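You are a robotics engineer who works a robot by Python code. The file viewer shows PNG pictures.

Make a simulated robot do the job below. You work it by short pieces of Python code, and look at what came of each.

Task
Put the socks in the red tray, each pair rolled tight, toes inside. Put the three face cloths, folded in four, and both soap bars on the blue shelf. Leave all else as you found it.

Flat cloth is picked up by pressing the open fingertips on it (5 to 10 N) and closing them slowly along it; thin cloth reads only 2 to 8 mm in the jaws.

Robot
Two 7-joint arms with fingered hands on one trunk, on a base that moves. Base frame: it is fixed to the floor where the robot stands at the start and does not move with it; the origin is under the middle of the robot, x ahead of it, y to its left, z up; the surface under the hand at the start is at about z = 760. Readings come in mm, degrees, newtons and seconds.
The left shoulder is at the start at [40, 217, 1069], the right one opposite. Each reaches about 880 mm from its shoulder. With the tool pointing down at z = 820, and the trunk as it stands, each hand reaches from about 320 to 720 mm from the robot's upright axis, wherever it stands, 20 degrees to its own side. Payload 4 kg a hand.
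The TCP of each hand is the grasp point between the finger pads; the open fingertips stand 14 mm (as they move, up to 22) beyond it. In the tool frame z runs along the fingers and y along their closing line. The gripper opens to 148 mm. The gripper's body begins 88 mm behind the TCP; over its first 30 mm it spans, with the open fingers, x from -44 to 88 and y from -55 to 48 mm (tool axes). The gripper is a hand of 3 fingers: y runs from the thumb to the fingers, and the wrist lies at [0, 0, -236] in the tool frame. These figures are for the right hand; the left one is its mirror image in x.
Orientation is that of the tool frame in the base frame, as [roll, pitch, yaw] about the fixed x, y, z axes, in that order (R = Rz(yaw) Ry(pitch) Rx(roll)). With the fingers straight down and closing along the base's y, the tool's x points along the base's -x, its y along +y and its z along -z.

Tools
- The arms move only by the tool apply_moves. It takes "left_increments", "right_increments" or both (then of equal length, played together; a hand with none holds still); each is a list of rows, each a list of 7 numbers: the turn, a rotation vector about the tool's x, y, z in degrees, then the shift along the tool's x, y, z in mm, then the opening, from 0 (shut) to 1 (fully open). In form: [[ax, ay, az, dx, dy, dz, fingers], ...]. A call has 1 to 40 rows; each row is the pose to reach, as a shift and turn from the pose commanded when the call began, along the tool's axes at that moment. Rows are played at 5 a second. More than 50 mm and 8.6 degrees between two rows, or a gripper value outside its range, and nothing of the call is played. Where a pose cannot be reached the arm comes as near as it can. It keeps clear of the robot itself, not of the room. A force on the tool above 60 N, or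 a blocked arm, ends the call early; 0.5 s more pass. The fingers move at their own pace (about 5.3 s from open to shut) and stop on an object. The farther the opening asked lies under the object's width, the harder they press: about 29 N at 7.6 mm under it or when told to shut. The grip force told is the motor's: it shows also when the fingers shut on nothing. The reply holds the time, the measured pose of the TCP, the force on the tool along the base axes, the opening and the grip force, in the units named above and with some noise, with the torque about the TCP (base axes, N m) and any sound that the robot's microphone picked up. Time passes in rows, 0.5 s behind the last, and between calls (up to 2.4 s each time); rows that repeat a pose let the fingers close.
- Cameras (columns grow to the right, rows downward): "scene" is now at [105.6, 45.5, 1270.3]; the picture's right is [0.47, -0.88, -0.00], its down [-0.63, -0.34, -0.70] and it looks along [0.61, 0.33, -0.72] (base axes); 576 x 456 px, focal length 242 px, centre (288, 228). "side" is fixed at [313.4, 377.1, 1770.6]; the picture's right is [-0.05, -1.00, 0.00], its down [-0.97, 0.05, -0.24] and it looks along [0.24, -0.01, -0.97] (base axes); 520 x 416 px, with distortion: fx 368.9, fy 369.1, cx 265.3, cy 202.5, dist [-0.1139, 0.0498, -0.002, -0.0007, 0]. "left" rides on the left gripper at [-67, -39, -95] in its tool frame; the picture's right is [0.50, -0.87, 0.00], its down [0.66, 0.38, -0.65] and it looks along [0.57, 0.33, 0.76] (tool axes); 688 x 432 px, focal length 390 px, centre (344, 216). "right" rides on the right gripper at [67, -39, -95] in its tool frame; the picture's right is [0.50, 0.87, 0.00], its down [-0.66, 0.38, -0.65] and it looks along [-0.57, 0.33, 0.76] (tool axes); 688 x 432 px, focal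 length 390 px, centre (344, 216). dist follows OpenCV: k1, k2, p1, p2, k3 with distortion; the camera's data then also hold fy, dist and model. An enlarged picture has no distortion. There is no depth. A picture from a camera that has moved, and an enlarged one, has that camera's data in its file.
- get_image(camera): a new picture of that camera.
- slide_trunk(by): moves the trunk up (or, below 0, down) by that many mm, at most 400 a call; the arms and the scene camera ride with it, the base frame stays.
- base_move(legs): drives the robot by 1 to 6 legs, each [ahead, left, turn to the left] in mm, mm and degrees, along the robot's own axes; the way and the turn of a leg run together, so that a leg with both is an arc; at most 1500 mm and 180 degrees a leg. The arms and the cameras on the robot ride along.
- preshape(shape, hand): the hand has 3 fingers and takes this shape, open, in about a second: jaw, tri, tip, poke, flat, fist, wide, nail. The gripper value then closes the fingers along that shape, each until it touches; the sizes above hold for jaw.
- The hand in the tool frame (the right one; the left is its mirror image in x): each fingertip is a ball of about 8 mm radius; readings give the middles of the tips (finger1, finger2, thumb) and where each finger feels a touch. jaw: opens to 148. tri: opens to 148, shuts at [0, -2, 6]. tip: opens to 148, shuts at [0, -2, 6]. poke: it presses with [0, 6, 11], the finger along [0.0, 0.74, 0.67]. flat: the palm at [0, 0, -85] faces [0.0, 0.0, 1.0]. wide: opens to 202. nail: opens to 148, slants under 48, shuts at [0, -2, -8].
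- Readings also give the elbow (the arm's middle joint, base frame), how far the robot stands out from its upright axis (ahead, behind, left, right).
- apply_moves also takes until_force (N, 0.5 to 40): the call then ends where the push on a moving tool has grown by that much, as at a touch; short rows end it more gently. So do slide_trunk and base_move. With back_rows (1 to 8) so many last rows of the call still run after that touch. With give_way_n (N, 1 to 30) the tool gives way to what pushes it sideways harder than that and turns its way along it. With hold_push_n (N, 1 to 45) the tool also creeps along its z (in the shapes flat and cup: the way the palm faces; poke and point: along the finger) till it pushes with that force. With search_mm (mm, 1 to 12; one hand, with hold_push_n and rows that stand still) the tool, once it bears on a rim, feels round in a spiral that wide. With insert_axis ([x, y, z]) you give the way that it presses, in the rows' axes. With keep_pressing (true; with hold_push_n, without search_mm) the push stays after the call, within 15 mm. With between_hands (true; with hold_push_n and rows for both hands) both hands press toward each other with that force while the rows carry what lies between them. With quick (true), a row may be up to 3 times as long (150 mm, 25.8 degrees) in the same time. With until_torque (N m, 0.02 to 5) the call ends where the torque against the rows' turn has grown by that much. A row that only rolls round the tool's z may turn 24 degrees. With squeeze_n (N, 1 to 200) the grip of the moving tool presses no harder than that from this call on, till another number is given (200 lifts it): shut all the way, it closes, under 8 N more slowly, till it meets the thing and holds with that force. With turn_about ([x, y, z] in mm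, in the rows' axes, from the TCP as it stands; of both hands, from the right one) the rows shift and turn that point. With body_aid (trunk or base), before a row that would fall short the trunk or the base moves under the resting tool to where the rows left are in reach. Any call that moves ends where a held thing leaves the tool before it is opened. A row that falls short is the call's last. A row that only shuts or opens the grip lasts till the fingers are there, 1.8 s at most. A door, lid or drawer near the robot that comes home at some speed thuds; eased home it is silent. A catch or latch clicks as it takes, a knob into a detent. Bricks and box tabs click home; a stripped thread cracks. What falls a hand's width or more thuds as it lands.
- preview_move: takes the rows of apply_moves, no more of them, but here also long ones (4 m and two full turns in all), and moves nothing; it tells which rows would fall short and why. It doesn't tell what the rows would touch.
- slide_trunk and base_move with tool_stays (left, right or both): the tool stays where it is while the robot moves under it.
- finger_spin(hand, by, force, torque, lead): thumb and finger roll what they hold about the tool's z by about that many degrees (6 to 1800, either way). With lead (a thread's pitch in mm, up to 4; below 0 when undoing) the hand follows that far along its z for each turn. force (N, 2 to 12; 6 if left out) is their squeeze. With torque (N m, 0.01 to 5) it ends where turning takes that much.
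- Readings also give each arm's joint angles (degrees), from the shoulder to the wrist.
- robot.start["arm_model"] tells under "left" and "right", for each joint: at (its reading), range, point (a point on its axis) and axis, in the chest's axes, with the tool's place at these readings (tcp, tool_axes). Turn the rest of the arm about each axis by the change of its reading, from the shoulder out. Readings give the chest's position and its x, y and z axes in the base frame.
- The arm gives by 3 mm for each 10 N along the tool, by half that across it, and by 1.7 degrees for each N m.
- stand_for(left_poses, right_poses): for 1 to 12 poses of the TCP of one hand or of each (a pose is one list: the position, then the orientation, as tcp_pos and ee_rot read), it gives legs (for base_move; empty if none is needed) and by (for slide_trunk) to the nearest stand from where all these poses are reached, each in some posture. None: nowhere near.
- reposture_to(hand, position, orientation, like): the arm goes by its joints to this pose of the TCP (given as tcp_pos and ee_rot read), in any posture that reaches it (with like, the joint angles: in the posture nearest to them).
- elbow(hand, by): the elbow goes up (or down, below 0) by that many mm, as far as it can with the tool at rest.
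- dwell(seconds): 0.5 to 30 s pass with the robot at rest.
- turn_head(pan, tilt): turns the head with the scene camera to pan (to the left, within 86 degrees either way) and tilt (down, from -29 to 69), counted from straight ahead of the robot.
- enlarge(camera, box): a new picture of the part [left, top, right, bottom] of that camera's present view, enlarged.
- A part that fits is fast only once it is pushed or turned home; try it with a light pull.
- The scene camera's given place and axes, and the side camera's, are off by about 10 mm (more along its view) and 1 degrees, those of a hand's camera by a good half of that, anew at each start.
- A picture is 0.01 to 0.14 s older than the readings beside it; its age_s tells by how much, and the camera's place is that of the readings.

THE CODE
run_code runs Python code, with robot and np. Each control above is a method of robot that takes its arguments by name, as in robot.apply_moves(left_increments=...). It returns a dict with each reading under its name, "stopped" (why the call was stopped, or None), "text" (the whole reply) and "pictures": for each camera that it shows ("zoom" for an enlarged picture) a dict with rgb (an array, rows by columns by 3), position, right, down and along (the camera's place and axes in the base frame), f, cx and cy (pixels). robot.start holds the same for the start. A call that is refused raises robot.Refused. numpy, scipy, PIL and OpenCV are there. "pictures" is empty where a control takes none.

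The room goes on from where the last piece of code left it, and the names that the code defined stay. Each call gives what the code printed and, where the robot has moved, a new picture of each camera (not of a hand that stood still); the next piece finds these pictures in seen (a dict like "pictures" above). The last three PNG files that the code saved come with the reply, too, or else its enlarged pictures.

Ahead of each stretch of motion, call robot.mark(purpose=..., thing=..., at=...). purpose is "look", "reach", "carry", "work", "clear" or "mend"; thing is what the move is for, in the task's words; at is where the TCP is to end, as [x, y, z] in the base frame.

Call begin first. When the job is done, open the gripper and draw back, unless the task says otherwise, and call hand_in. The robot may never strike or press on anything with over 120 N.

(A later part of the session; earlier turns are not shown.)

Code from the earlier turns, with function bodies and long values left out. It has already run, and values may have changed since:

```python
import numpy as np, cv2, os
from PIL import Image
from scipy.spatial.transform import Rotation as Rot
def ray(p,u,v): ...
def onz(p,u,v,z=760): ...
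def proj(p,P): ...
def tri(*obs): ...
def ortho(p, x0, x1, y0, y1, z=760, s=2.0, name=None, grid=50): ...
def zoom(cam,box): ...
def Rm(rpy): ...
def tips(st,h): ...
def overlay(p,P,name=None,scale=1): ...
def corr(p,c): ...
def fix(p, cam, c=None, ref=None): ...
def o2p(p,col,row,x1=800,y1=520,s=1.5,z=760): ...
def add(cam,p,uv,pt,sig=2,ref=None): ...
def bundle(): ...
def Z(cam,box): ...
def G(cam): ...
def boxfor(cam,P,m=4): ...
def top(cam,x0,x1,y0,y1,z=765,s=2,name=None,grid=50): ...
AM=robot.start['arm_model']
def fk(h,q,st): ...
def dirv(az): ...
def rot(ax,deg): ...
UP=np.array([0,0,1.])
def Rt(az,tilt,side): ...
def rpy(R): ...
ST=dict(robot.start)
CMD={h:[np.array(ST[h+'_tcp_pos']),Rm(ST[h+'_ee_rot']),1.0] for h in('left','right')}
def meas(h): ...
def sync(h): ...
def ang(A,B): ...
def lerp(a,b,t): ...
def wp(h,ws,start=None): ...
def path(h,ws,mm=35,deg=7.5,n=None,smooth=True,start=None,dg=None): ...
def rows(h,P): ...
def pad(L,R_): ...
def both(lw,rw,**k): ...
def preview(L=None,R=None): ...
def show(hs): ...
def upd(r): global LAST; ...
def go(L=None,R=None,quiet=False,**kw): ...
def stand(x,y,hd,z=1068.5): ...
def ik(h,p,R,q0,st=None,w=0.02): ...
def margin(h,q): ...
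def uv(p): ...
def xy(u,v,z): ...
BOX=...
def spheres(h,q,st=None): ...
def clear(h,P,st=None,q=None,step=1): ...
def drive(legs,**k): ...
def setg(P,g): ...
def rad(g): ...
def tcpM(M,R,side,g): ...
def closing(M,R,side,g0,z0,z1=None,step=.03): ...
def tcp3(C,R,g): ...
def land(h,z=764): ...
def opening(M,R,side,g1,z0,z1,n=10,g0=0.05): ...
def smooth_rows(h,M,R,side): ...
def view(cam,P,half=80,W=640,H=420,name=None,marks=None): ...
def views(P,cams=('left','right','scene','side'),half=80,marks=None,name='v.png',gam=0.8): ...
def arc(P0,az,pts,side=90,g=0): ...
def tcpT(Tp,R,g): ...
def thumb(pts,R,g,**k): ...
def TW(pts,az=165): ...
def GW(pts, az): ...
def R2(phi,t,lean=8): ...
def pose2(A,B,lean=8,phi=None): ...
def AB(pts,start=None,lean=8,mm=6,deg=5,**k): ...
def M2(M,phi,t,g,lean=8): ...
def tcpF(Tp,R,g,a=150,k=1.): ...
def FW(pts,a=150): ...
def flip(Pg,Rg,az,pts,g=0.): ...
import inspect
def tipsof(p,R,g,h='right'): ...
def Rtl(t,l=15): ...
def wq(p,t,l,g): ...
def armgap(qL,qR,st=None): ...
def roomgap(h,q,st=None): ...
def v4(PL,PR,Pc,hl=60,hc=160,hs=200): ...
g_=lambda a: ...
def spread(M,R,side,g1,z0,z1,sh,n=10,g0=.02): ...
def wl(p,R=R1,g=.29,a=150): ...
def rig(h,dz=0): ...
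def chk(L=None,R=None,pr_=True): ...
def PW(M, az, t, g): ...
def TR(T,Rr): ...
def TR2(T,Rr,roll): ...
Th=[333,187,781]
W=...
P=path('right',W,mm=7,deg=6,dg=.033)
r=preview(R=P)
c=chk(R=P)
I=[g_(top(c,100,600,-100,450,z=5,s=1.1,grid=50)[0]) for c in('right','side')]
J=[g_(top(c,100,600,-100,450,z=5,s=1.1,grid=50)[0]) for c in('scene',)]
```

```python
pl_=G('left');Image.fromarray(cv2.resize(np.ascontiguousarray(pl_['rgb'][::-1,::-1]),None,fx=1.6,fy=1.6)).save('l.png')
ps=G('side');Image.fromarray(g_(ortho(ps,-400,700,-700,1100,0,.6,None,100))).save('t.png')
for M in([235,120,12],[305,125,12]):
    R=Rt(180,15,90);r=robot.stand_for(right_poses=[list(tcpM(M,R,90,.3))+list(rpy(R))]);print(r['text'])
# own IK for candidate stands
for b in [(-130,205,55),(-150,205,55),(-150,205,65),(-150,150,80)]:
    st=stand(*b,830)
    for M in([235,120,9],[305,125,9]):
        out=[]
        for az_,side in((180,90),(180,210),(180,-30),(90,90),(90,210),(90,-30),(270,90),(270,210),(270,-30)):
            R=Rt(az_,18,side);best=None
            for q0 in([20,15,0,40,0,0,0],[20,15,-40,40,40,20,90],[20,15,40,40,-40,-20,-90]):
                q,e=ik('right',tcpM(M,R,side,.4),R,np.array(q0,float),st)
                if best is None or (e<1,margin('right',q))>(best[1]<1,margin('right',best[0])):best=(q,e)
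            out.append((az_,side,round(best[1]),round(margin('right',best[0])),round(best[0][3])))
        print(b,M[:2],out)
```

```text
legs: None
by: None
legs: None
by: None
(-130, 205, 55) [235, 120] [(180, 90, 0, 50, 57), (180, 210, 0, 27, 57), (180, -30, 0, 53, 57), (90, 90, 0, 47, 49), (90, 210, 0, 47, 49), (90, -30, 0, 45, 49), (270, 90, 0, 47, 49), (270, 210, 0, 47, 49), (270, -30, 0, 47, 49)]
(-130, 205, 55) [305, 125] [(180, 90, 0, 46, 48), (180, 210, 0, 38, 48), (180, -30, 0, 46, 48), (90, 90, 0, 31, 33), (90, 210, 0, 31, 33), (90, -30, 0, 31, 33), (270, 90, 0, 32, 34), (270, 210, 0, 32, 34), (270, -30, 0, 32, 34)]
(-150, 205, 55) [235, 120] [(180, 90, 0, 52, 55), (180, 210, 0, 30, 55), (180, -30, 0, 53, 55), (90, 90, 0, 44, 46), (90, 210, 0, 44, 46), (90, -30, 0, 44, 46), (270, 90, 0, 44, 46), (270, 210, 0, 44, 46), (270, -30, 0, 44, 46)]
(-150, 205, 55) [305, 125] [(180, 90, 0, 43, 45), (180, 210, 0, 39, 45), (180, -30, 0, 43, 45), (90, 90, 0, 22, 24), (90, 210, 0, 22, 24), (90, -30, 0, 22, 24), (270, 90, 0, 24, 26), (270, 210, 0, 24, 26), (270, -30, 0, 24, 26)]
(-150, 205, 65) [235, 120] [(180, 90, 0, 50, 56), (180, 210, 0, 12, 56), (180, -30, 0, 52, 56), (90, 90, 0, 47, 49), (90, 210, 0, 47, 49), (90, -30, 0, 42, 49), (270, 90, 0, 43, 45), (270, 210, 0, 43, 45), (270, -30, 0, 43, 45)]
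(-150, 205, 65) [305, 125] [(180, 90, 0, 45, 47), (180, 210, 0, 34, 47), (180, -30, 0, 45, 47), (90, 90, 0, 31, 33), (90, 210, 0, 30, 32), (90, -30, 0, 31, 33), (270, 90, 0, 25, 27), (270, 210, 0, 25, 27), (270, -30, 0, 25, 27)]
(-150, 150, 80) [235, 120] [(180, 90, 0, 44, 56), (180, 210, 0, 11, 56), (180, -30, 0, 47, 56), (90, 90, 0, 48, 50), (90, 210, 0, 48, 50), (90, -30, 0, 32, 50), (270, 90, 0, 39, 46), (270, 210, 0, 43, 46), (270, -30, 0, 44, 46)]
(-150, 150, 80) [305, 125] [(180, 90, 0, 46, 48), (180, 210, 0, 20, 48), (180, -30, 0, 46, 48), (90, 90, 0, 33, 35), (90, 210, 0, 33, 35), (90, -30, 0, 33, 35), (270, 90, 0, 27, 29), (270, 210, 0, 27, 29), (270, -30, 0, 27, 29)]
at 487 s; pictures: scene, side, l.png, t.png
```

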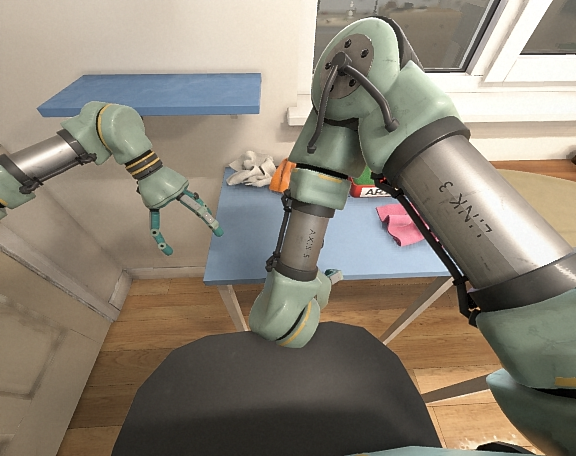

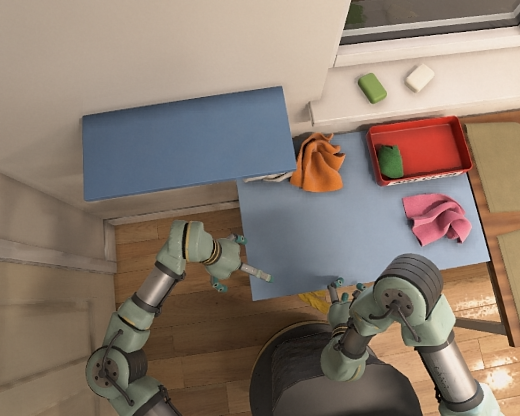

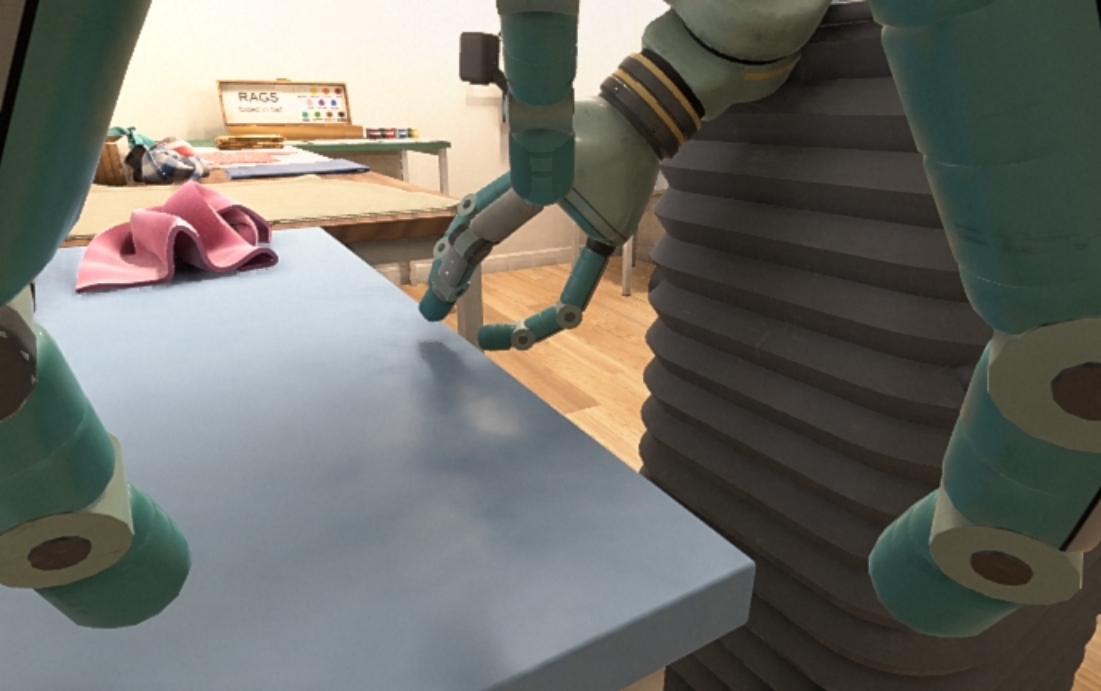

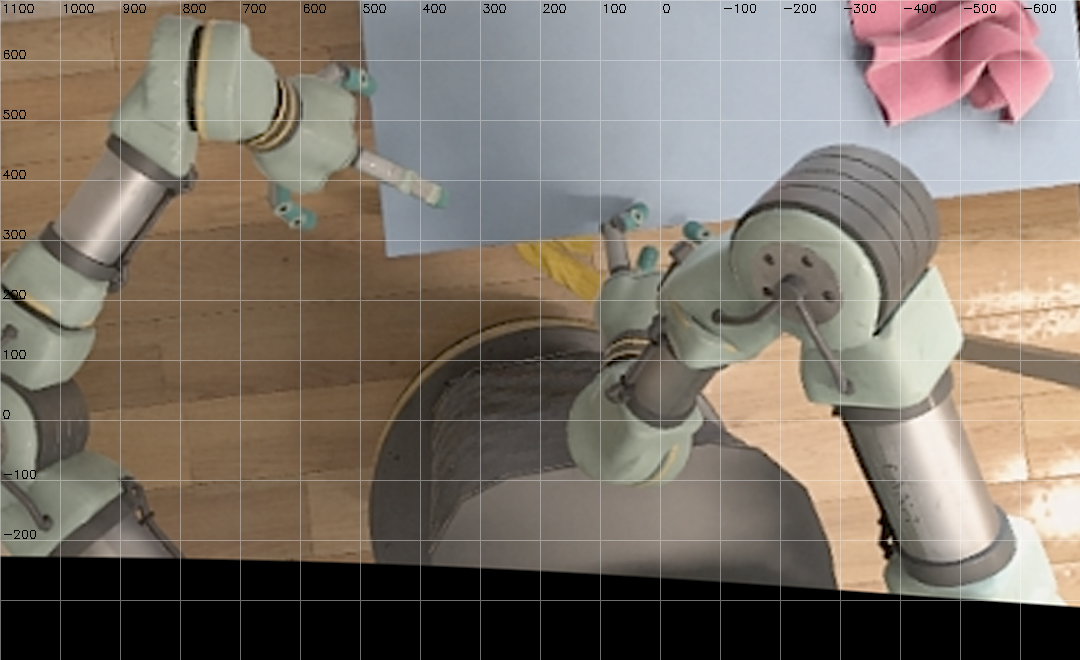

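```python
import inspect
from PIL import Image
ps=G('scene');pd=G('side');pl=G('left');pr=G('right')
Image.fromarray(g_(ps['rgb'])).resize((1152,912),Image.LANCZOS).save('a.png')
Image.fromarray(g_(pd['rgb'])).resize((1040,832),Image.LANCZOS).save('b.png')
Image.fromarray(np.vstack([g_(pl['rgb']),g_(pr['rgb'])])).save('c.png')
```

```text
at 487 s; pictures: a.png, b.png, c.png
```

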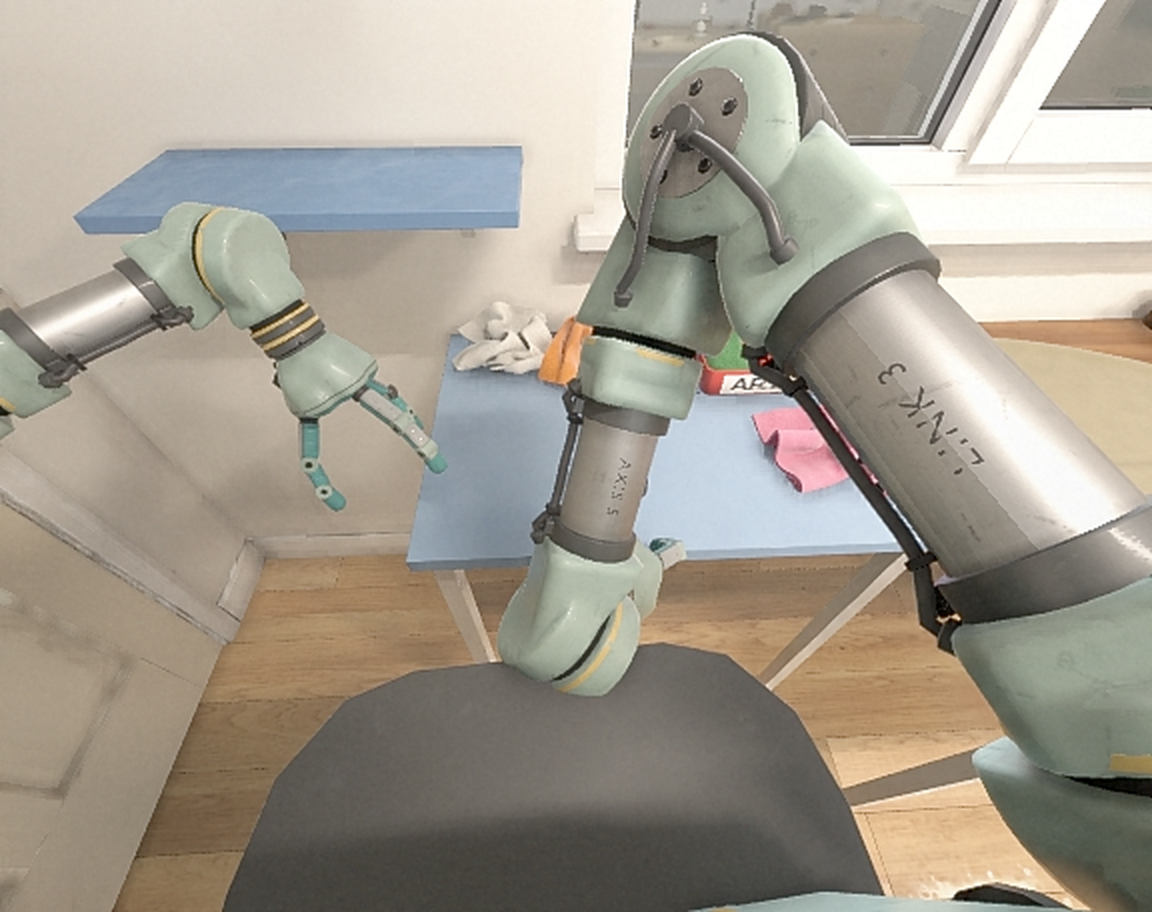

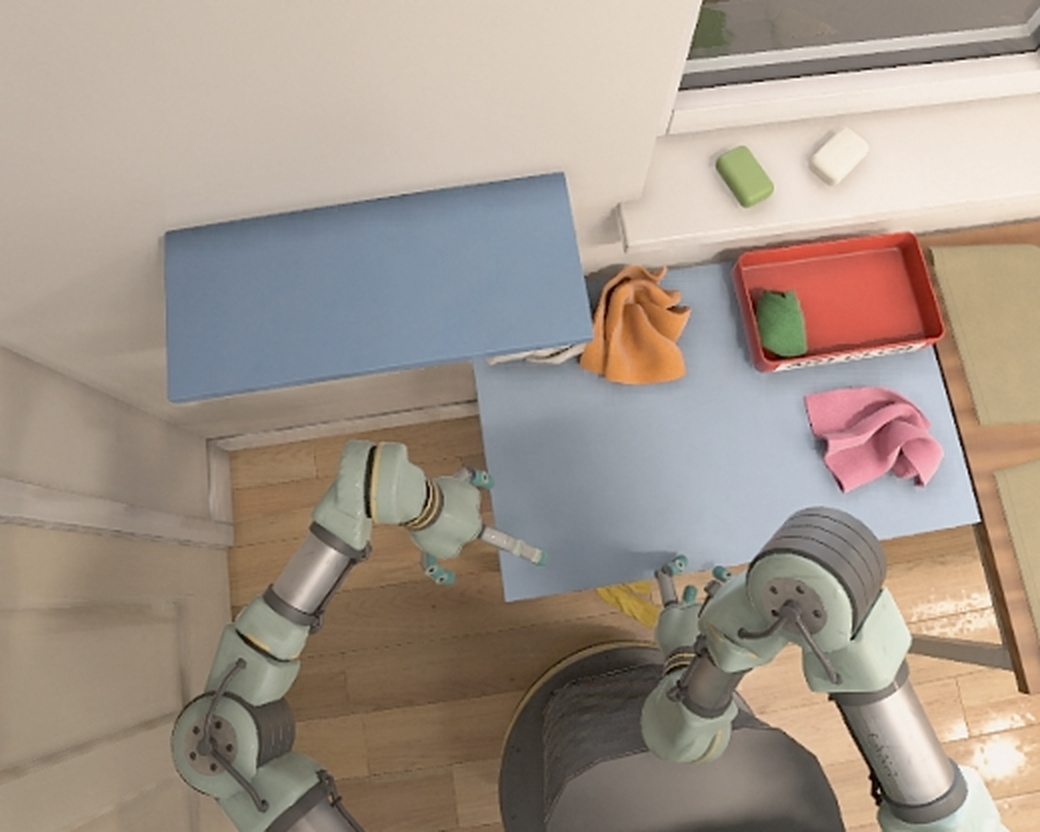

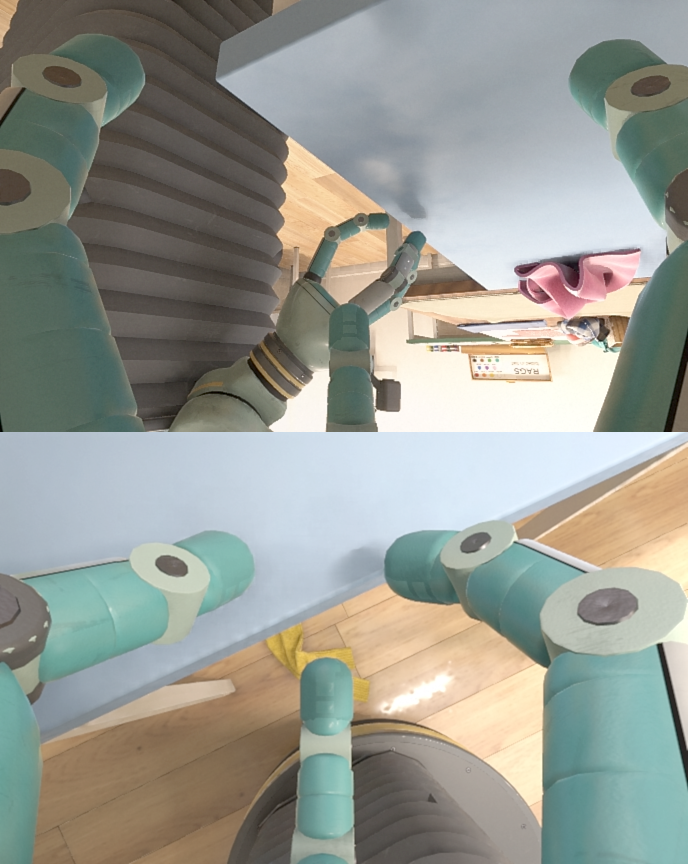

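```python
for z in (15,60,120,200):
  for az,t in ((180,0),(180,18),(150,15),(90,15),(200,30),(160,35)):
    for side in (90,-90,150):
        R=Rt(az,t,side)
        try:
            r=robot.stand_for(right_poses=[[235,120,z,*rpy(R)]])
            if r.get('legs') is not None: print('R',z,az,t,side,r.get('legs'),r.get('by'))
        except Exception as e: print(e)
print(r['text'])
```

```text
R 60 180 0 90 [[0.0, 0.0, 30.0]] -200.0
R 60 180 0 -90 [[0.0, 75.0, 0.0], [0.0, 0.0, 30.0]] -200.0
R 60 180 0 150 [[75.0, 150.0, 0.0], [0.0, 0.0, 15.0]] -200.0
R 60 180 18 90 [[75.0, 150.0, 0.0]] -200.0
R 60 180 18 -90 [[0.0, 150.0, 0.0], [0.0, 0.0, 15.0]] -200.0
R 60 180 18 150 [[75.0, 150.0, 0.0]] -200.0
R 60 150 15 90 [[75.0, 150.0, 0.0]] -200.0
R 60 150 15 -90 [[0.0, 75.0, 0.0], [0.0, 0.0, 30.0]] -200.0
R 60 150 15 150 [[75.0, 150.0, 0.0]] -200.0
R 60 90 15 90 [[75.0, 150.0, 0.0], [0.0, 0.0, 15.0]] -200.0
R 60 90 15 -90 [[75.0, 150.0, 0.0], [0.0, 0.0, 15.0]] -200.0
R 60 90 15 150 [[75.0, 150.0, 0.0], [0.0, 0.0, 15.0]] -200.0
R 60 200 30 90 [[75.0, 150.0, 0.0], [0.0, 0.0, 15.0]] -200.0
R 60 200 30 150 [[75.0, 150.0, 0.0], [0.0, 0.0, 15.0]] -200.0
R 120 180 0 90 [[0.0, 0.0, 30.0]] -200.0
R 120 180 0 -90 [[0.0, 75.0, 0.0], [0.0, 0.0, 30.0]] -200.0
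R 120 180 0 150 [[75.0, 150.0, 0.0], [0.0, 0.0, 15.0]] -200.0
R 120 180 18 90 [[75.0, 150.0, 0.0]] -200.0
R 120 180 18 -90 [[0.0, 150.0, 0.0], [0.0, 0.0, 15.0]] -200.0
R 120 180 18 150 [[75.0, 150.0, 0.0]] -200.0
R 120 150 15 90 [[75.0, 150.0, 0.0]] -200.0
R 120 150 15 -90 [[0.0, 75.0, 0.0], [0.0, 0.0, 30.0]] -200.0
R 120 150 15 150 [[75.0, 150.0, 0.0]] -200.0
R 120 90 15 90 [[75.0, 150.0, 0.0], [0.0, 0.0, 15.0]] -200.0
R 120 90 15 -90 [[75.0, 150.0, 0.0], [0.0, 0.0, 15.0]] -200.0
R 120 90 15 150 [[75.0, 150.0, 0.0], [0.0, 0.0, 15.0]] -200.0
R 120 200 30 90 [[0.0, 75.0, 0.0], [0.0, 0.0, 15.0]] -200.0
R 120 200 30 -90 [[0.0, 150.0, 0.0]] -200.0
R 120 200 30 150 [[0.0, 75.0, 0.0], [0.0, 0.0, 15.0]] -200.0
R 120 160 35 90 [[150.0, 225.0, 0.0]] -200.0
R 120 160 35 -90 [[0.0, 150.0, 0.0], [0.0, 0.0, 15.0]] -200.0
R 120 160 35 150 [[150.0, 225.0, 0.0]] -200.0
R 200 180 0 90 [] -200.0
R 200 180 0 -90 [[0.0, 75.0, 0.0]] -200.0
R 200 180 0 150 [[0.0, 75.0, 0.0]] -200.0
R 200 180 18 90 [[0.0, 75.0, 0.0]] -200.0
R 200 180 18 -90 [[0.0, 75.0, 0.0]] -200.0
R 200 180 18 150 [[0.0, 75.0, 0.0]] -200.0
R 200 150 15 90 [[0.0, 75.0, 0.0]] -200.0
R 200 150 15 -90 [[0.0, 75.0, 0.0]] -200.0
R 200 150 15 150 [[0.0, 75.0, 0.0]] -200.0
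R 200 90 15 90 [[0.0, 75.0, 0.0]] -200.0
R 200 90 15 -90 [[0.0, 0.0, 15.0]] -200.0
R 200 90 15 150 [[0.0, 0.0, 15.0]] -200.0
R 200 200 30 90 [[0.0, 75.0, 0.0]] -200.0
R 200 200 30 -90 [[0.0, 75.0, 0.0]] -200.0
R 200 200 30 150 [[0.0, 75.0, 0.0]] -200.0
R 200 160 35 90 [[0.0, 150.0, 0.0]] -200.0
R 200 160 35 -90 [[0.0, 150.0, 0.0]] -200.0
R 200 160 35 150 [[0.0, 150.0, 0.0]] -200.0
legs: [[0.0, 150.0, 0.0]]
by: -200.0
at 487 s; pictures: scene, side
```

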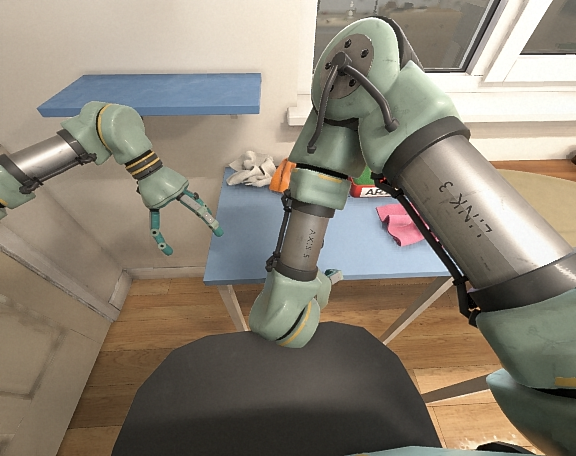

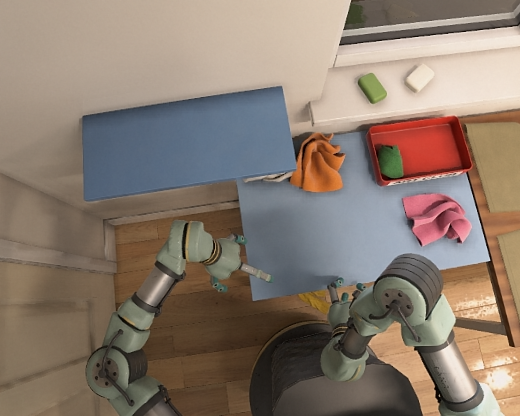

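```python
for z in (20,25,30,35,40,45,50):
  for az,t in ((180,0),(180,18),(150,15)):
    for side in (90,):
        R=Rt(az,t,side)
        r=robot.stand_for(right_poses=[[235,120,z,*rpy(R)]])
        print('R',z,az,t,side,r.get('legs'),r.get('by'))
p=G('side')
im,p=top('side',100,450,0,400,z=3,s=2.5,name='a.png')
im,p=top('right',100,550,-50,400,z=3,s=2,name='b.png')
```

```text
R 20 180 0 90 None None
R 20 180 18 90 None None
R 20 150 15 90 None None
R 25 180 0 90 None None
R 25 180 18 90 None None
R 25 150 15 90 None None
R 30 180 0 90 [[0.0, 0.0, 60.0]] -200.0
R 30 180 18 90 None None
R 30 150 15 90 None None
R 35 180 0 90 [[0.0, 0.0, 60.0]] -200.0
R 35 180 18 90 None None
R 35 150 15 90 [[75.0, 150.0, 0.0], [0.0, 0.0, 15.0]] -200.0
R 40 180 0 90 [[75.0, 150.0, 0.0], [0.0, 0.0, 15.0]] -200.0
R 40 180 18 90 [[75.0, 150.0, 0.0], [0.0, 0.0, 30.0]] -200.0
R 40 150 15 90 [[75.0, 150.0, 0.0], [0.0, 0.0, 15.0]] -200.0
R 45 180 0 90 [[0.0, 0.0, 30.0]] -200.0
R 45 180 18 90 [[75.0, 150.0, 0.0]] -200.0
R 45 150 15 90 [[75.0, 150.0, 0.0]] -200.0
R 50 180 0 90 [[0.0, 0.0, 30.0]] -200.0
R 50 180 18 90 [[75.0, 150.0, 0.0]] -200.0
R 50 150 15 90 [[75.0, 150.0, 0.0]] -200.0
at 487 s; pictures: scene, side, a.png, b.png
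```

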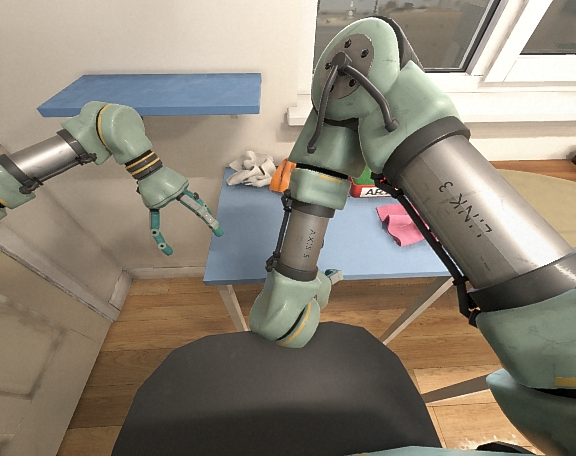

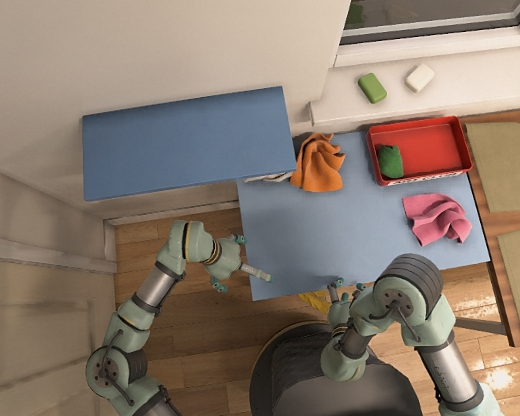

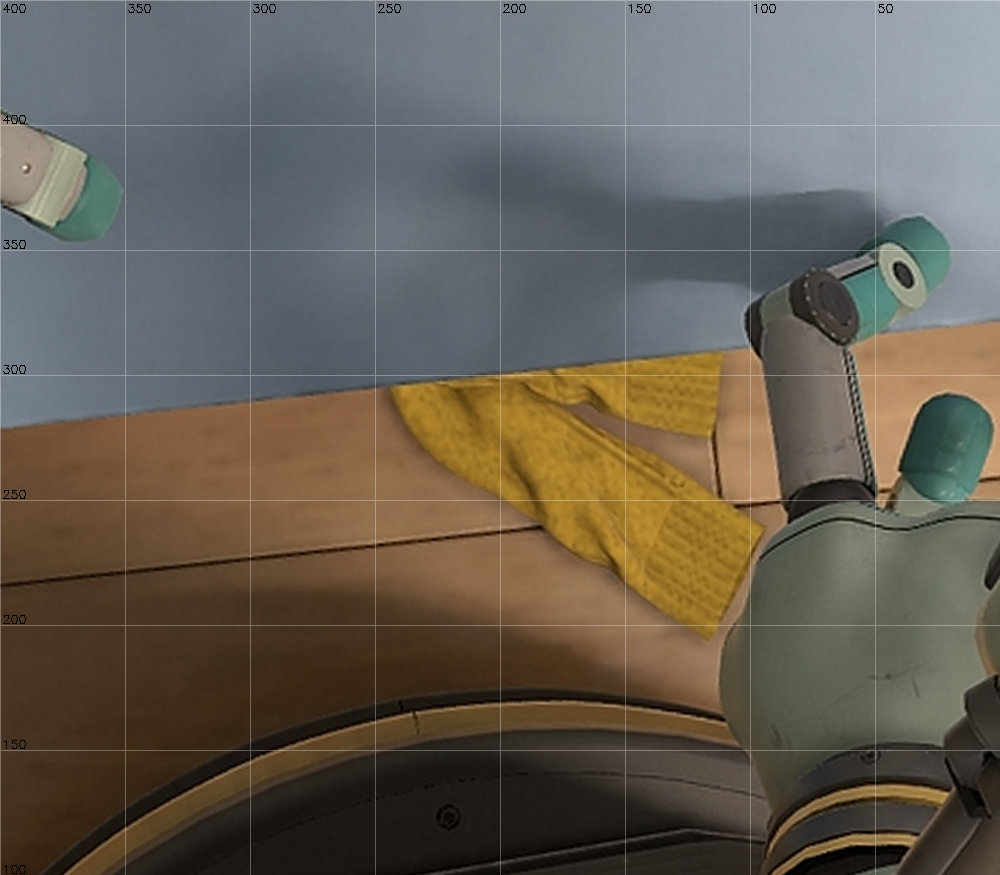

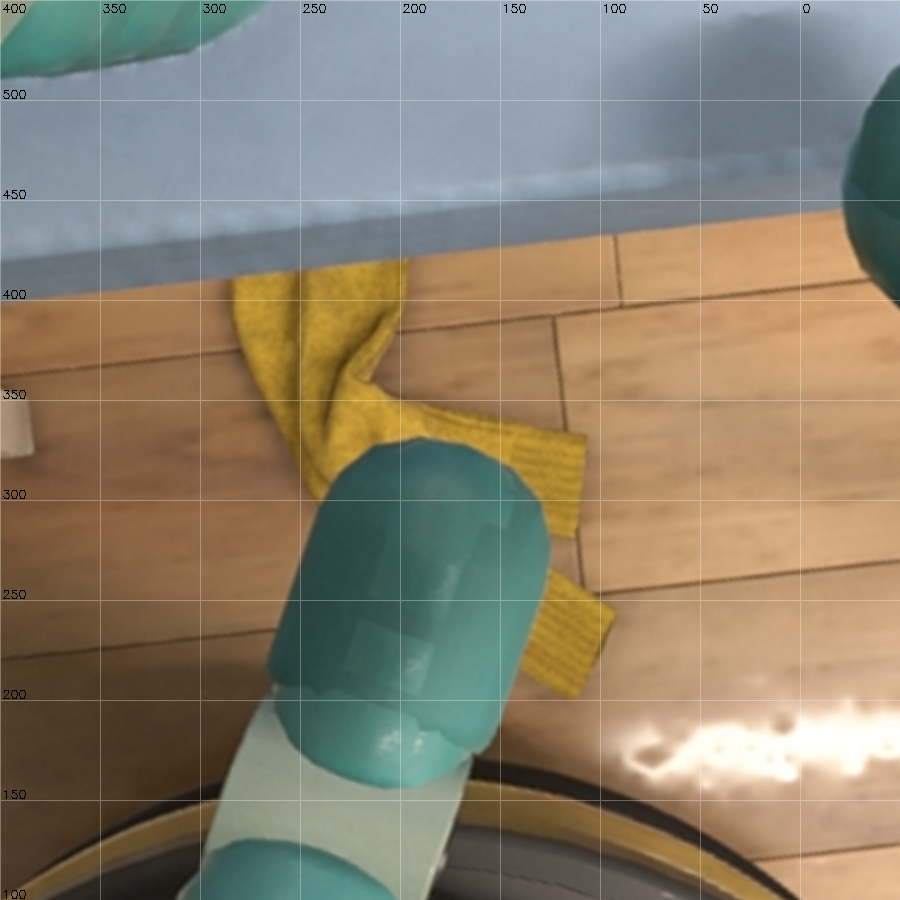

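```python
st1=stand(-110,215,60,830.5)
rng=np.random.default_rng(0)
def sols(h,p,R,st,n=25,seed=None):
    rg=np.array(AM[h]['range']);out=[]
    for i in range(n):
        q0=rg[:,0]+rng.random(7)*(rg[:,1]-rg[:,0]) if seed is None else np.array(seed)+rng.normal(size=7)*30
        q,e=ik(h,p,R,q0,st,w=0.002);q,e=ik(h,p,R,q,st,w=0.002)
        if e<1: out.append(q)
    return out
for nm,p,az in (('A',[232,122,14],237),('B',[308,130,14],270)):
  for side in (90,-30,210):
    S=sols('right',np.array(p,float),Rt(az,15,side),st1,14,seed=[20,25,-60,50,-90,40,0])
    S.sort(key=lambda q:-margin('right',q))
    for q in S[:3]:
        P,R,pts,ax=fk('right',q,st1)
        print(nm,side,q.round(),'m',round(margin('right',q)),'elbow',pts[3].round(),'wrist',pts[5].round())
```

```text
A 90 [ -4.  35. -85.  53. -35. -27. -45.] m 51 elbow [249.  39. 515.] wrist [199.  71. 242.]
A 90 [ -7.  35. -77.  53. -35. -25. -52.] m 51 elbow [241.  29. 515.] wrist [199.  71. 242.]
A 90 [ -9.  34. -72.  53. -35. -23. -57.] m 51 elbow [236.  23. 514.] wrist [199.  71. 242.]
A -30 [ -1.  35. -91.  53. -34. -29.  80.] m 51 elbow [255.  48. 514.] wrist [199.  71. 242.]
A -30 [ -2.  35. -89.  53. -34. -29.  78.] m 51 elbow [253.  45. 515.] wrist [199.  71. 242.]
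A -30 [-11.  33. -66.  53. -34. -21.  57.] m 51 elbow [228.  16. 514.] wrist [199.  71. 242.]
A 210 [-21.  26. -34.  53. -10. -13. 121.] m 45 elbow [176.  -9. 508.] wrist [199.  71. 242.]
A 210 [-21.  25. -32.  53.  -6. -13. 115.] m 45 elbow [172. -10. 508.] wrist [199.  71. 242.]
A 210 [-25.  17. -10.  53.  31. -15.  58.] m 40 elbow [127.  -8. 500.] wrist [199.  71. 242.]
B 90 [   4.   36.  -90.   36. -125.  -14.   12.] m 34 elbow [273.  68. 519.] wrist [308.  69. 242.]
B 90 [   4.   36.  -91.   36. -123.  -14.   11.] m 34 elbow [274.  69. 519.] wrist [308.  69. 242.]
B 90 [   4.   36.  -93.   36. -120.  -14.   10.] m 34 elbow [275.  71. 519.] wrist [308.  69. 242.]
B -30 [   6.   36. -100.   36. -110.  -17.  126.] m 34 elbow [278.  77. 519.] wrist [308.  69. 242.]
B -30 [   7.   36. -102.   36. -106.  -17.  125.] m 34 elbow [279.  80. 519.] wrist [308.  69. 242.]
B -30 [-11.  28. -25.  36. -86.  21.  22.] m 34 elbow [218.  33. 504.] wrist [308.  69. 242.]
B 210 [-12.  28. -24.  36. 103. -22. -26.] m 34 elbow [216.  33. 503.] wrist [308.  69. 242.]
B 210 [   4.   36.  -91.   36. -124.  -14. -108.] m 34 elbow [274.  69. 519.] wrist [308.  69. 242.]
B 210 [ -1.  36. -74.  36.  15.  11.  88.] m 34 elbow [264.  55. 517.] wrist [308.  69. 242.]
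at 487 s; pictures: none, as the robot has not moved
```

```python
def segs(h,q,st):
    P,R,pts,ax=fk(h,q,st);S=spheres(h,q,st)
    for t in np.linspace(0,1,6): S.append((pts[1]*(1-t)+pts[3]*t,68,'upper'))
    return S
def tabgap(h,q,st):
    best=(999,'','')
    for c,r_,n in segs(h,q,st):
        cu=uv(c)
        for b,(lo,hi) in [('table',([334,-288,735],[756,390,761])),('legL',([345,325,0],[395,375,735])),('legR',([345,-280,0],[395,-230,735])),('wood',([40,-1500,690],[790,-290,780]))]+list(BOX.items()):
            d_=np.linalg.norm(np.maximum(np.maximum(np.array(lo)-cu,cu-np.array(hi)),0))-r_
            best=min(best,(round(d_),n,b))
    return best
st1=stand(-110,215,68,830.5)
for nm,p,az,t in (('A',[232,122,14],237,15),('B',[308,130,14],270,15),('A',[232,122,14],57,15),('B',[308,130,14],90,15),('A',[232,122,14],57,25),('B',[308,130,14],90,25)):
  for side in (-30,):
    S=sols('right',np.array(p,float),Rt(az,t,side),st1,30,seed=[0,25,-60,50,-90,40,0])
    S=[q for q in S if q[5]>0 and margin('right',q)>10];S.sort(key=lambda q:q[2])
    for q in S[::max(1,len(S)//4)]:
        P,R,pts,ax=fk('right',q,st1)
        print(nm,az,t,q.round(),'m',round(margin('right',q)),'elbow',pts[3].round(),'r',round(np.hypot(*(pts[3][:2]-[-110,215]))),'wrist',pts[5].round(),tabgap('right',q,st1))
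```

```text
A 237 15 [ -29.   12.    3.   52. -140.   13.   91.] m 24 elbow [121.  12. 504.] r 308 wrist [199.  71. 242.] (143, 'upper', 'table')
A 237 15 [ -29.    9.   10.   52. -136.   16.   78.] m 28 elbow [108.  17. 500.] r 295 wrist [199.  71. 242.] (145, 'upper', 'table')
B 270 15 [-13.  33. -46.  35. -19.  13. -15.] m 33 elbow [250.  60. 515.] r 392 wrist [308.  69. 242.] (93, 'upper', 'table')
B 270 15 [-16.  30. -33.  35. -48.  16.   1.] m 33 elbow [238.  54. 512.] r 383 wrist [308.  69. 242.] (98, 'upper', 'table')
B 270 15 [-17.  29. -27.  35. -59.  18.   6.] m 33 elbow [231.  52. 510.] r 378 wrist [308.  69. 242.] (101, 'upper', 'table')
B 270 15 [-17.  28. -22.  35. -67.  19.   9.] m 33 elbow [226.  51. 508.] r 374 wrist [308.  69. 242.] (103, 'upper', 'table')
B 270 15 [-18.  22.  -1.  35. -94.  27.  12.] m 33 elbow [203.  52. 500.] r 353 wrist [308.  69. 242.] (112, 'upper', 'table')
A 57 15 [  21.   30. -135.   49. -114.    7.   10.] m 12 elbow [293. 204. 518.] r 404 wrist [265. 173. 242.] (65, 'upper', 'table')
A 57 15 [   8.   35.  -96.   49. -121.   24.  -23.] m 43 elbow [293. 142. 518.] r 409 wrist [265. 173. 242.] (68, 'upper', 'table')
A 57 15 [   5.   35.  -89.   49. -124.   27.  -27.] m 40 elbow [289. 132. 517.] r 408 wrist [265. 173. 242.] (71, 'upper', 'table')
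A 57 15 [   1.   35.  -78.   49. -129.   32.  -33.] m 35 elbow [281. 117. 515.] r 403 wrist [265. 173. 242.] (76, 'upper', 'table')
B 90 15 [  21.   30. -134.   41.  -98.   13.  -43.] m 13 elbow [297. 206. 520.] r 407 wrist [308. 191. 242.] (62, 'upper', 'table')
B 90 15 [  16.   34. -114.   41. -111.   21.  -50.] m 33 elbow [300. 181. 521.] r 412 wrist [308. 191. 242.] (62, 'upper', 'table')
B 90 15 [  12.   35. -102.   41. -119.   25.  -56.] m 39 elbow [298. 165. 520.] r 411 wrist [308. 191. 242.] (64, 'upper', 'table')
B 90 15 [   7.   35.  -84.   41. -129.   32.  -64.] m 35 elbow [291. 144. 516.] r 407 wrist [308. 191. 242.] (70, 'upper', 'table')
B 90 15 [   3.   34.  -72.   41. -135.   36.  -70.] m 29 elbow [283. 131. 513.] r 402 wrist [308. 191. 242.] (75, 'upper', 'table')
A 57 25 [  15.   29. -113.   36.  -77.   31.  -56.] m 34 elbow [274. 189. 506.] r 385 wrist [286. 206. 228.] (78, 'upper', 'table')
A 57 25 [   6.   30.  -82.   36. -108.   42.  -57.] m 34 elbow [265. 157. 502.] r 380 wrist [286. 206. 228.] (84, 'upper', 'table')
A 57 25 [   4.   29.  -74.   36. -115.   45.  -59.] m 34 elbow [261. 151. 500.] r 377 wrist [286. 206. 228.] (86, 'upper', 'table')
A 57 25 [   1.   28.  -59.   36. -127.   50.  -63.] m 34 elbow [250. 139. 497.] r 368 wrist [286. 206. 228.] (88, 'wrist', 'legL')
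B 90 25 [  18.   26. -121.   28.  -87.   33.  -74.] m 26 elbow [265. 210. 503.] r 375 wrist [308. 230. 228.] (63, 'wrist', 'legL')
B 90 25 [  13.   27.  -98.   28. -110.   40.  -76.] m 26 elbow [263. 193. 501.] r 374 wrist [308. 230. 228.] (63, 'wrist', 'legL')
B 90 25 [  11.   27.  -86.   28. -121.   43.  -78.] m 26 elbow [260. 184. 499.] r 372 wrist [308. 230. 228.] (63, 'wrist', 'legL')
B 90 25 [   8.   27.  -71.   28. -133.   47.  -82.] m 26 elbow [254. 175. 496.] r 367 wrist [308. 230. 228.] (63, 'wrist', 'legL')
at 487 s; pictures: none, as the robot has not moved
```

```python
robot.mark(purpose='look',thing='floor space behind the robot',at=[309,168,776])
r=robot.turn_head(pan=86,tilt=35);upd(r)
ps=G('scene')
Image.fromarray(g_(overlay(ps,[[-529,666,0],[-529,666,800],[-265,700,0],[-545,190,0]],scale=2))).save('a.png')
```

```text
at 489 s; pictures: scene, side, a.png
```

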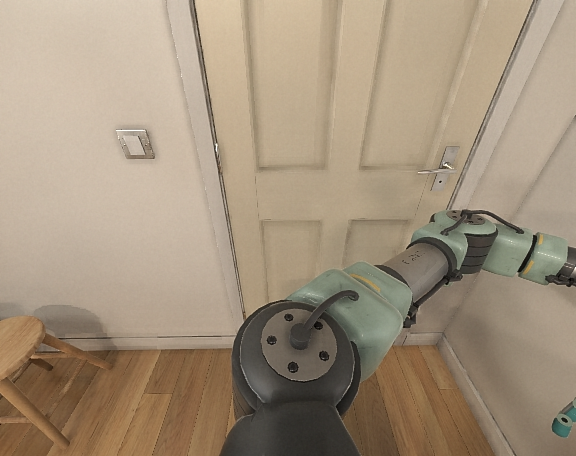

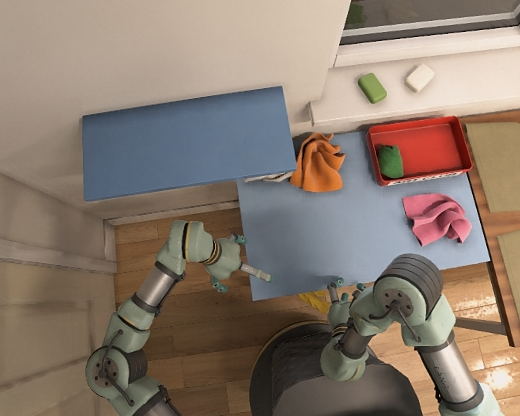

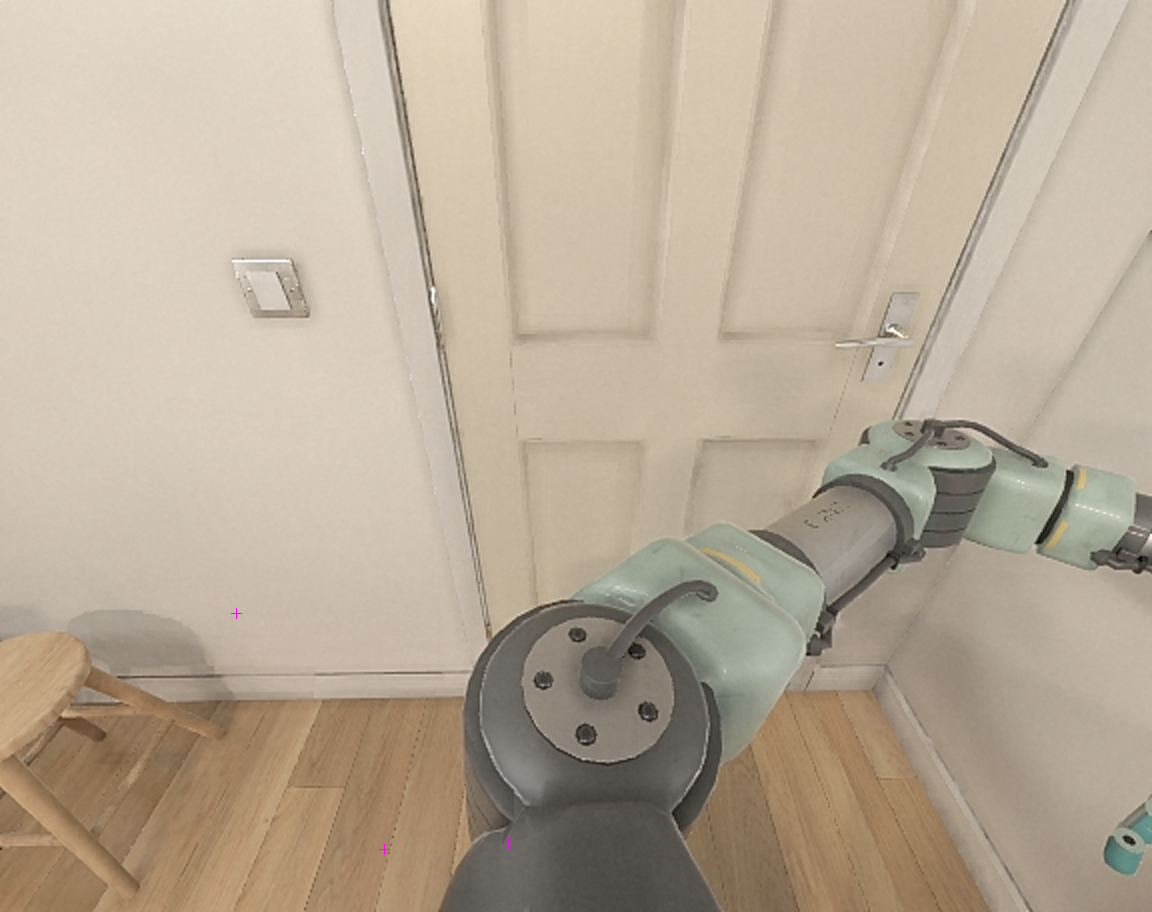

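```python
print(onz(ps,66,445,0),onz(ps,108,368,0),onz(ps,200,349,0))
robot.mark(purpose='mend',thing='yellow socks on the floor',at=[300,168,840])
P=path('right',[(np.array([303,168,835.]),Rt(163,30,150),.45)],dg=.05)
go(R=P,quiet=True)
def arcleg(x,y,hd):
    x0,y0,h0=ST['robot x, y, heading'];th=hd-h0
    d=rot(UP,-(h0+th/2))@np.array([x-x0,y-y0,0]);k=np.sinc(np.radians(th/2)/np.pi)
    return [round(d[0]/k,1),round(d[1]/k,1),round(th,1)]
print(arcleg(-265,195,68))
drive([arcleg(-265,195,68)])
r=robot.turn_head(pan=-60,tilt=60);upd(r)
show(['right'])
```

```text
[-1018.28071687   555.00517705     0.        ] [-1058.11370475   855.00537605     0.        ] [-626.64534809  993.3452647     0.        ]
[np.float64(-144.4), np.float64(107.6), 58.3]
None [-266.4, 193.7, 67.5] [-265.9, 201.6, 1068.0]
right pos [-25.9, 511.8, 834.6] rot [-163.7, -25.6, 7.0] F [1.4, 0.7, -1.5] w 66.1 gF 0.1 q [119.5, 6.0, -127.1, 140.2, -134.8, 88.6, 74.1] err [-0.7 -0.5  0.3] 0.1
   tips [[13.5, 499.3, 840.4], [-50.9, 489.1, 808.7], [-33.3, 551.9, 840.3]] {}
at 496 s; pictures: scene, right, left, side
```

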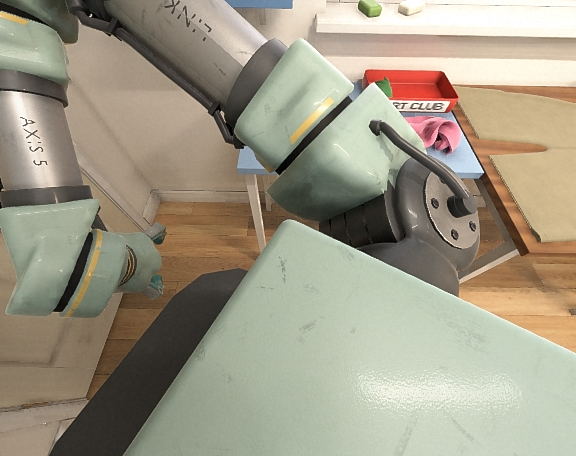

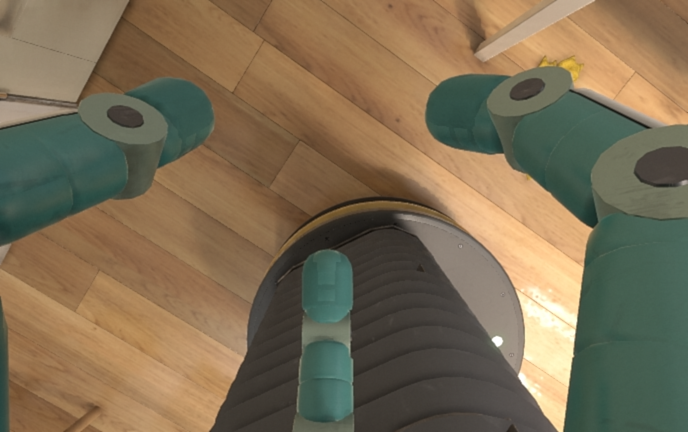

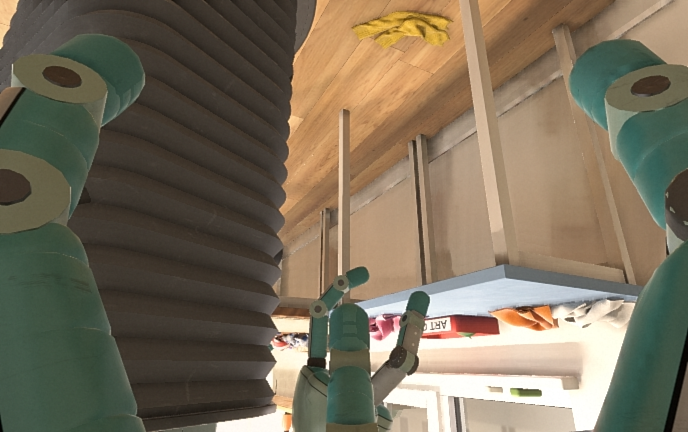

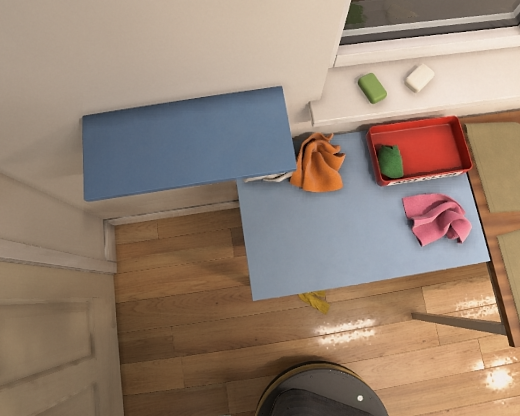

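```python
im,p=top('left',150,550,30,350,z=4,s=2.5,name='a.png')
Image.fromarray(g_(im)).save('a.png')
q=view('left',[340,190,5],half=220,W=1000,H=560);Image.fromarray(g_(q['rgb'])).save('b.png')
```

```text
at 496 s; pictures: a.png, b.png
```

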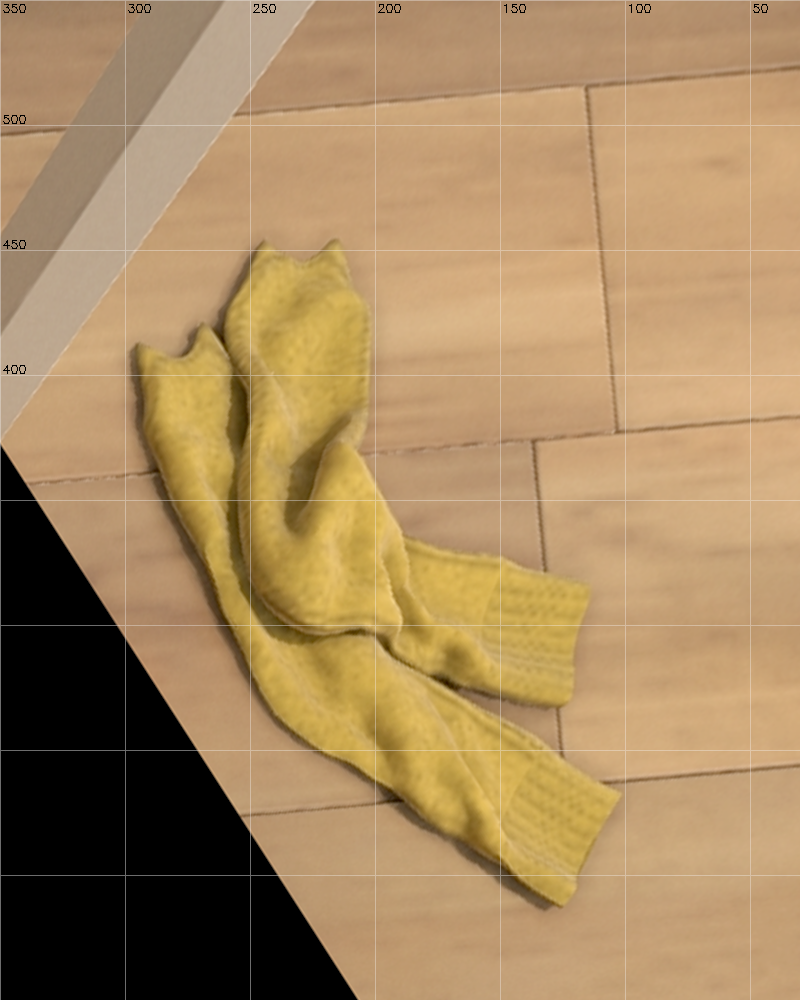

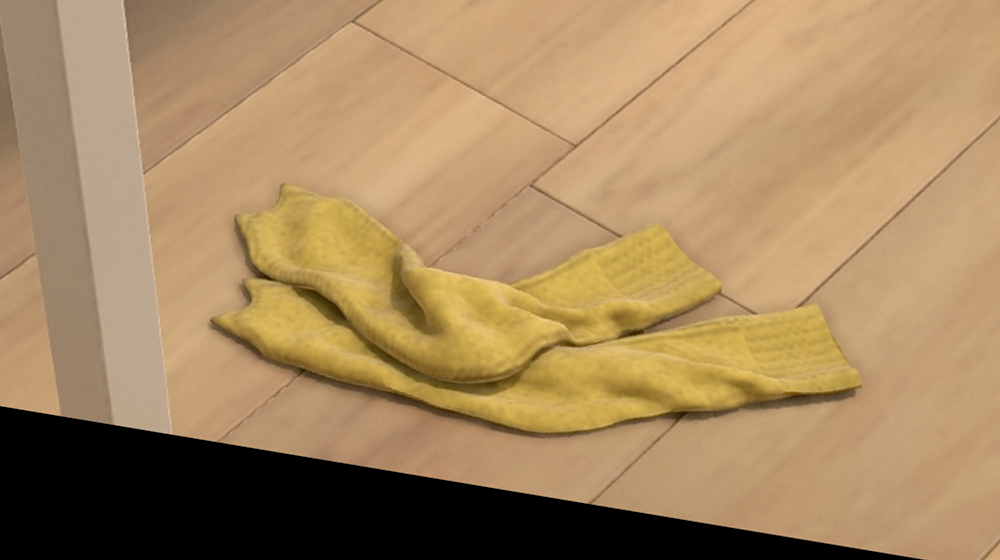

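```python
b=np.array([*ST['robot x, y, heading'][:2],0])
R0=CMD['right'][1];R1=Rt(80,15,-30)
def slerpR(R0,R1,t): return R0@Rot.from_rotvec(Rot.from_matrix(R0.T@R1).as_rotvec()*t).as_matrix()
ws=[(b+430*dirv(38)+UP*700,slerpR(R0,R1,.35),.5),(b+430*dirv(14)+UP*530,slerpR(R0,R1,.7),.5),(b+418*dirv(-11)+UP*365,R1,.5)]
P=path('right',ws,mm=45)
print(len(P));r=preview(R=P)
q=np.array(ST['right_joint angles'])
for i,(p,R,g) in enumerate(P):
    q,e=ik('right',p,R,q)
    if i%2==0 or i==len(P)-1: print(i,q.round(),round(e,1),fk('right',q,ST)[2][3].round(),tabgap('right',q,ST))
```

```text
15
every row is in reach
right fingertips at the last pose, as now bent (base frame): [[181.0, 127.0, 353.0], [136.0, 73.0, 370.0], [111.0, 138.0, 354.0]]
0 [ 116.   11. -133.  141. -141.   84.   71.] 0.0 [ 123.  443. 1206.] (305, 'palm', 'table')
2 [ 109.   22. -145.  138. -149.   73.   62.] 0.0 [ 186.  415. 1158.] (225, 'cam', 'table')
4 [  98.   36. -146.  134. -155.   70.   44.] 0.0 [ 251.  357. 1087.] (158, 'cam', 'table')
6 [  88.   47. -146.  129. -159.   65.   31.] 0.0 [ 284.  295. 1033.] (118, 'cam', 'table')
8 [  78.   53. -146.  120. -158.   56.   21.] 0.0 [294. 249. 995.] (85, 'wrist2', 'table')
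10 [  67.   54. -146.  111. -159.   46.   18.] 0.0 [288. 229. 955.] (57, 'fore', 'table')
12 [  55.   51. -146.  100. -160.   37.   18.] 0.0 [271. 218. 908.] (40, 'fore', 'table')
14 [  43.   46. -146.   85. -157.   26.   19.] 0.0 [242. 207. 856.] (39, 'fore', 'table')
at 496 s; pictures: scene, side
```

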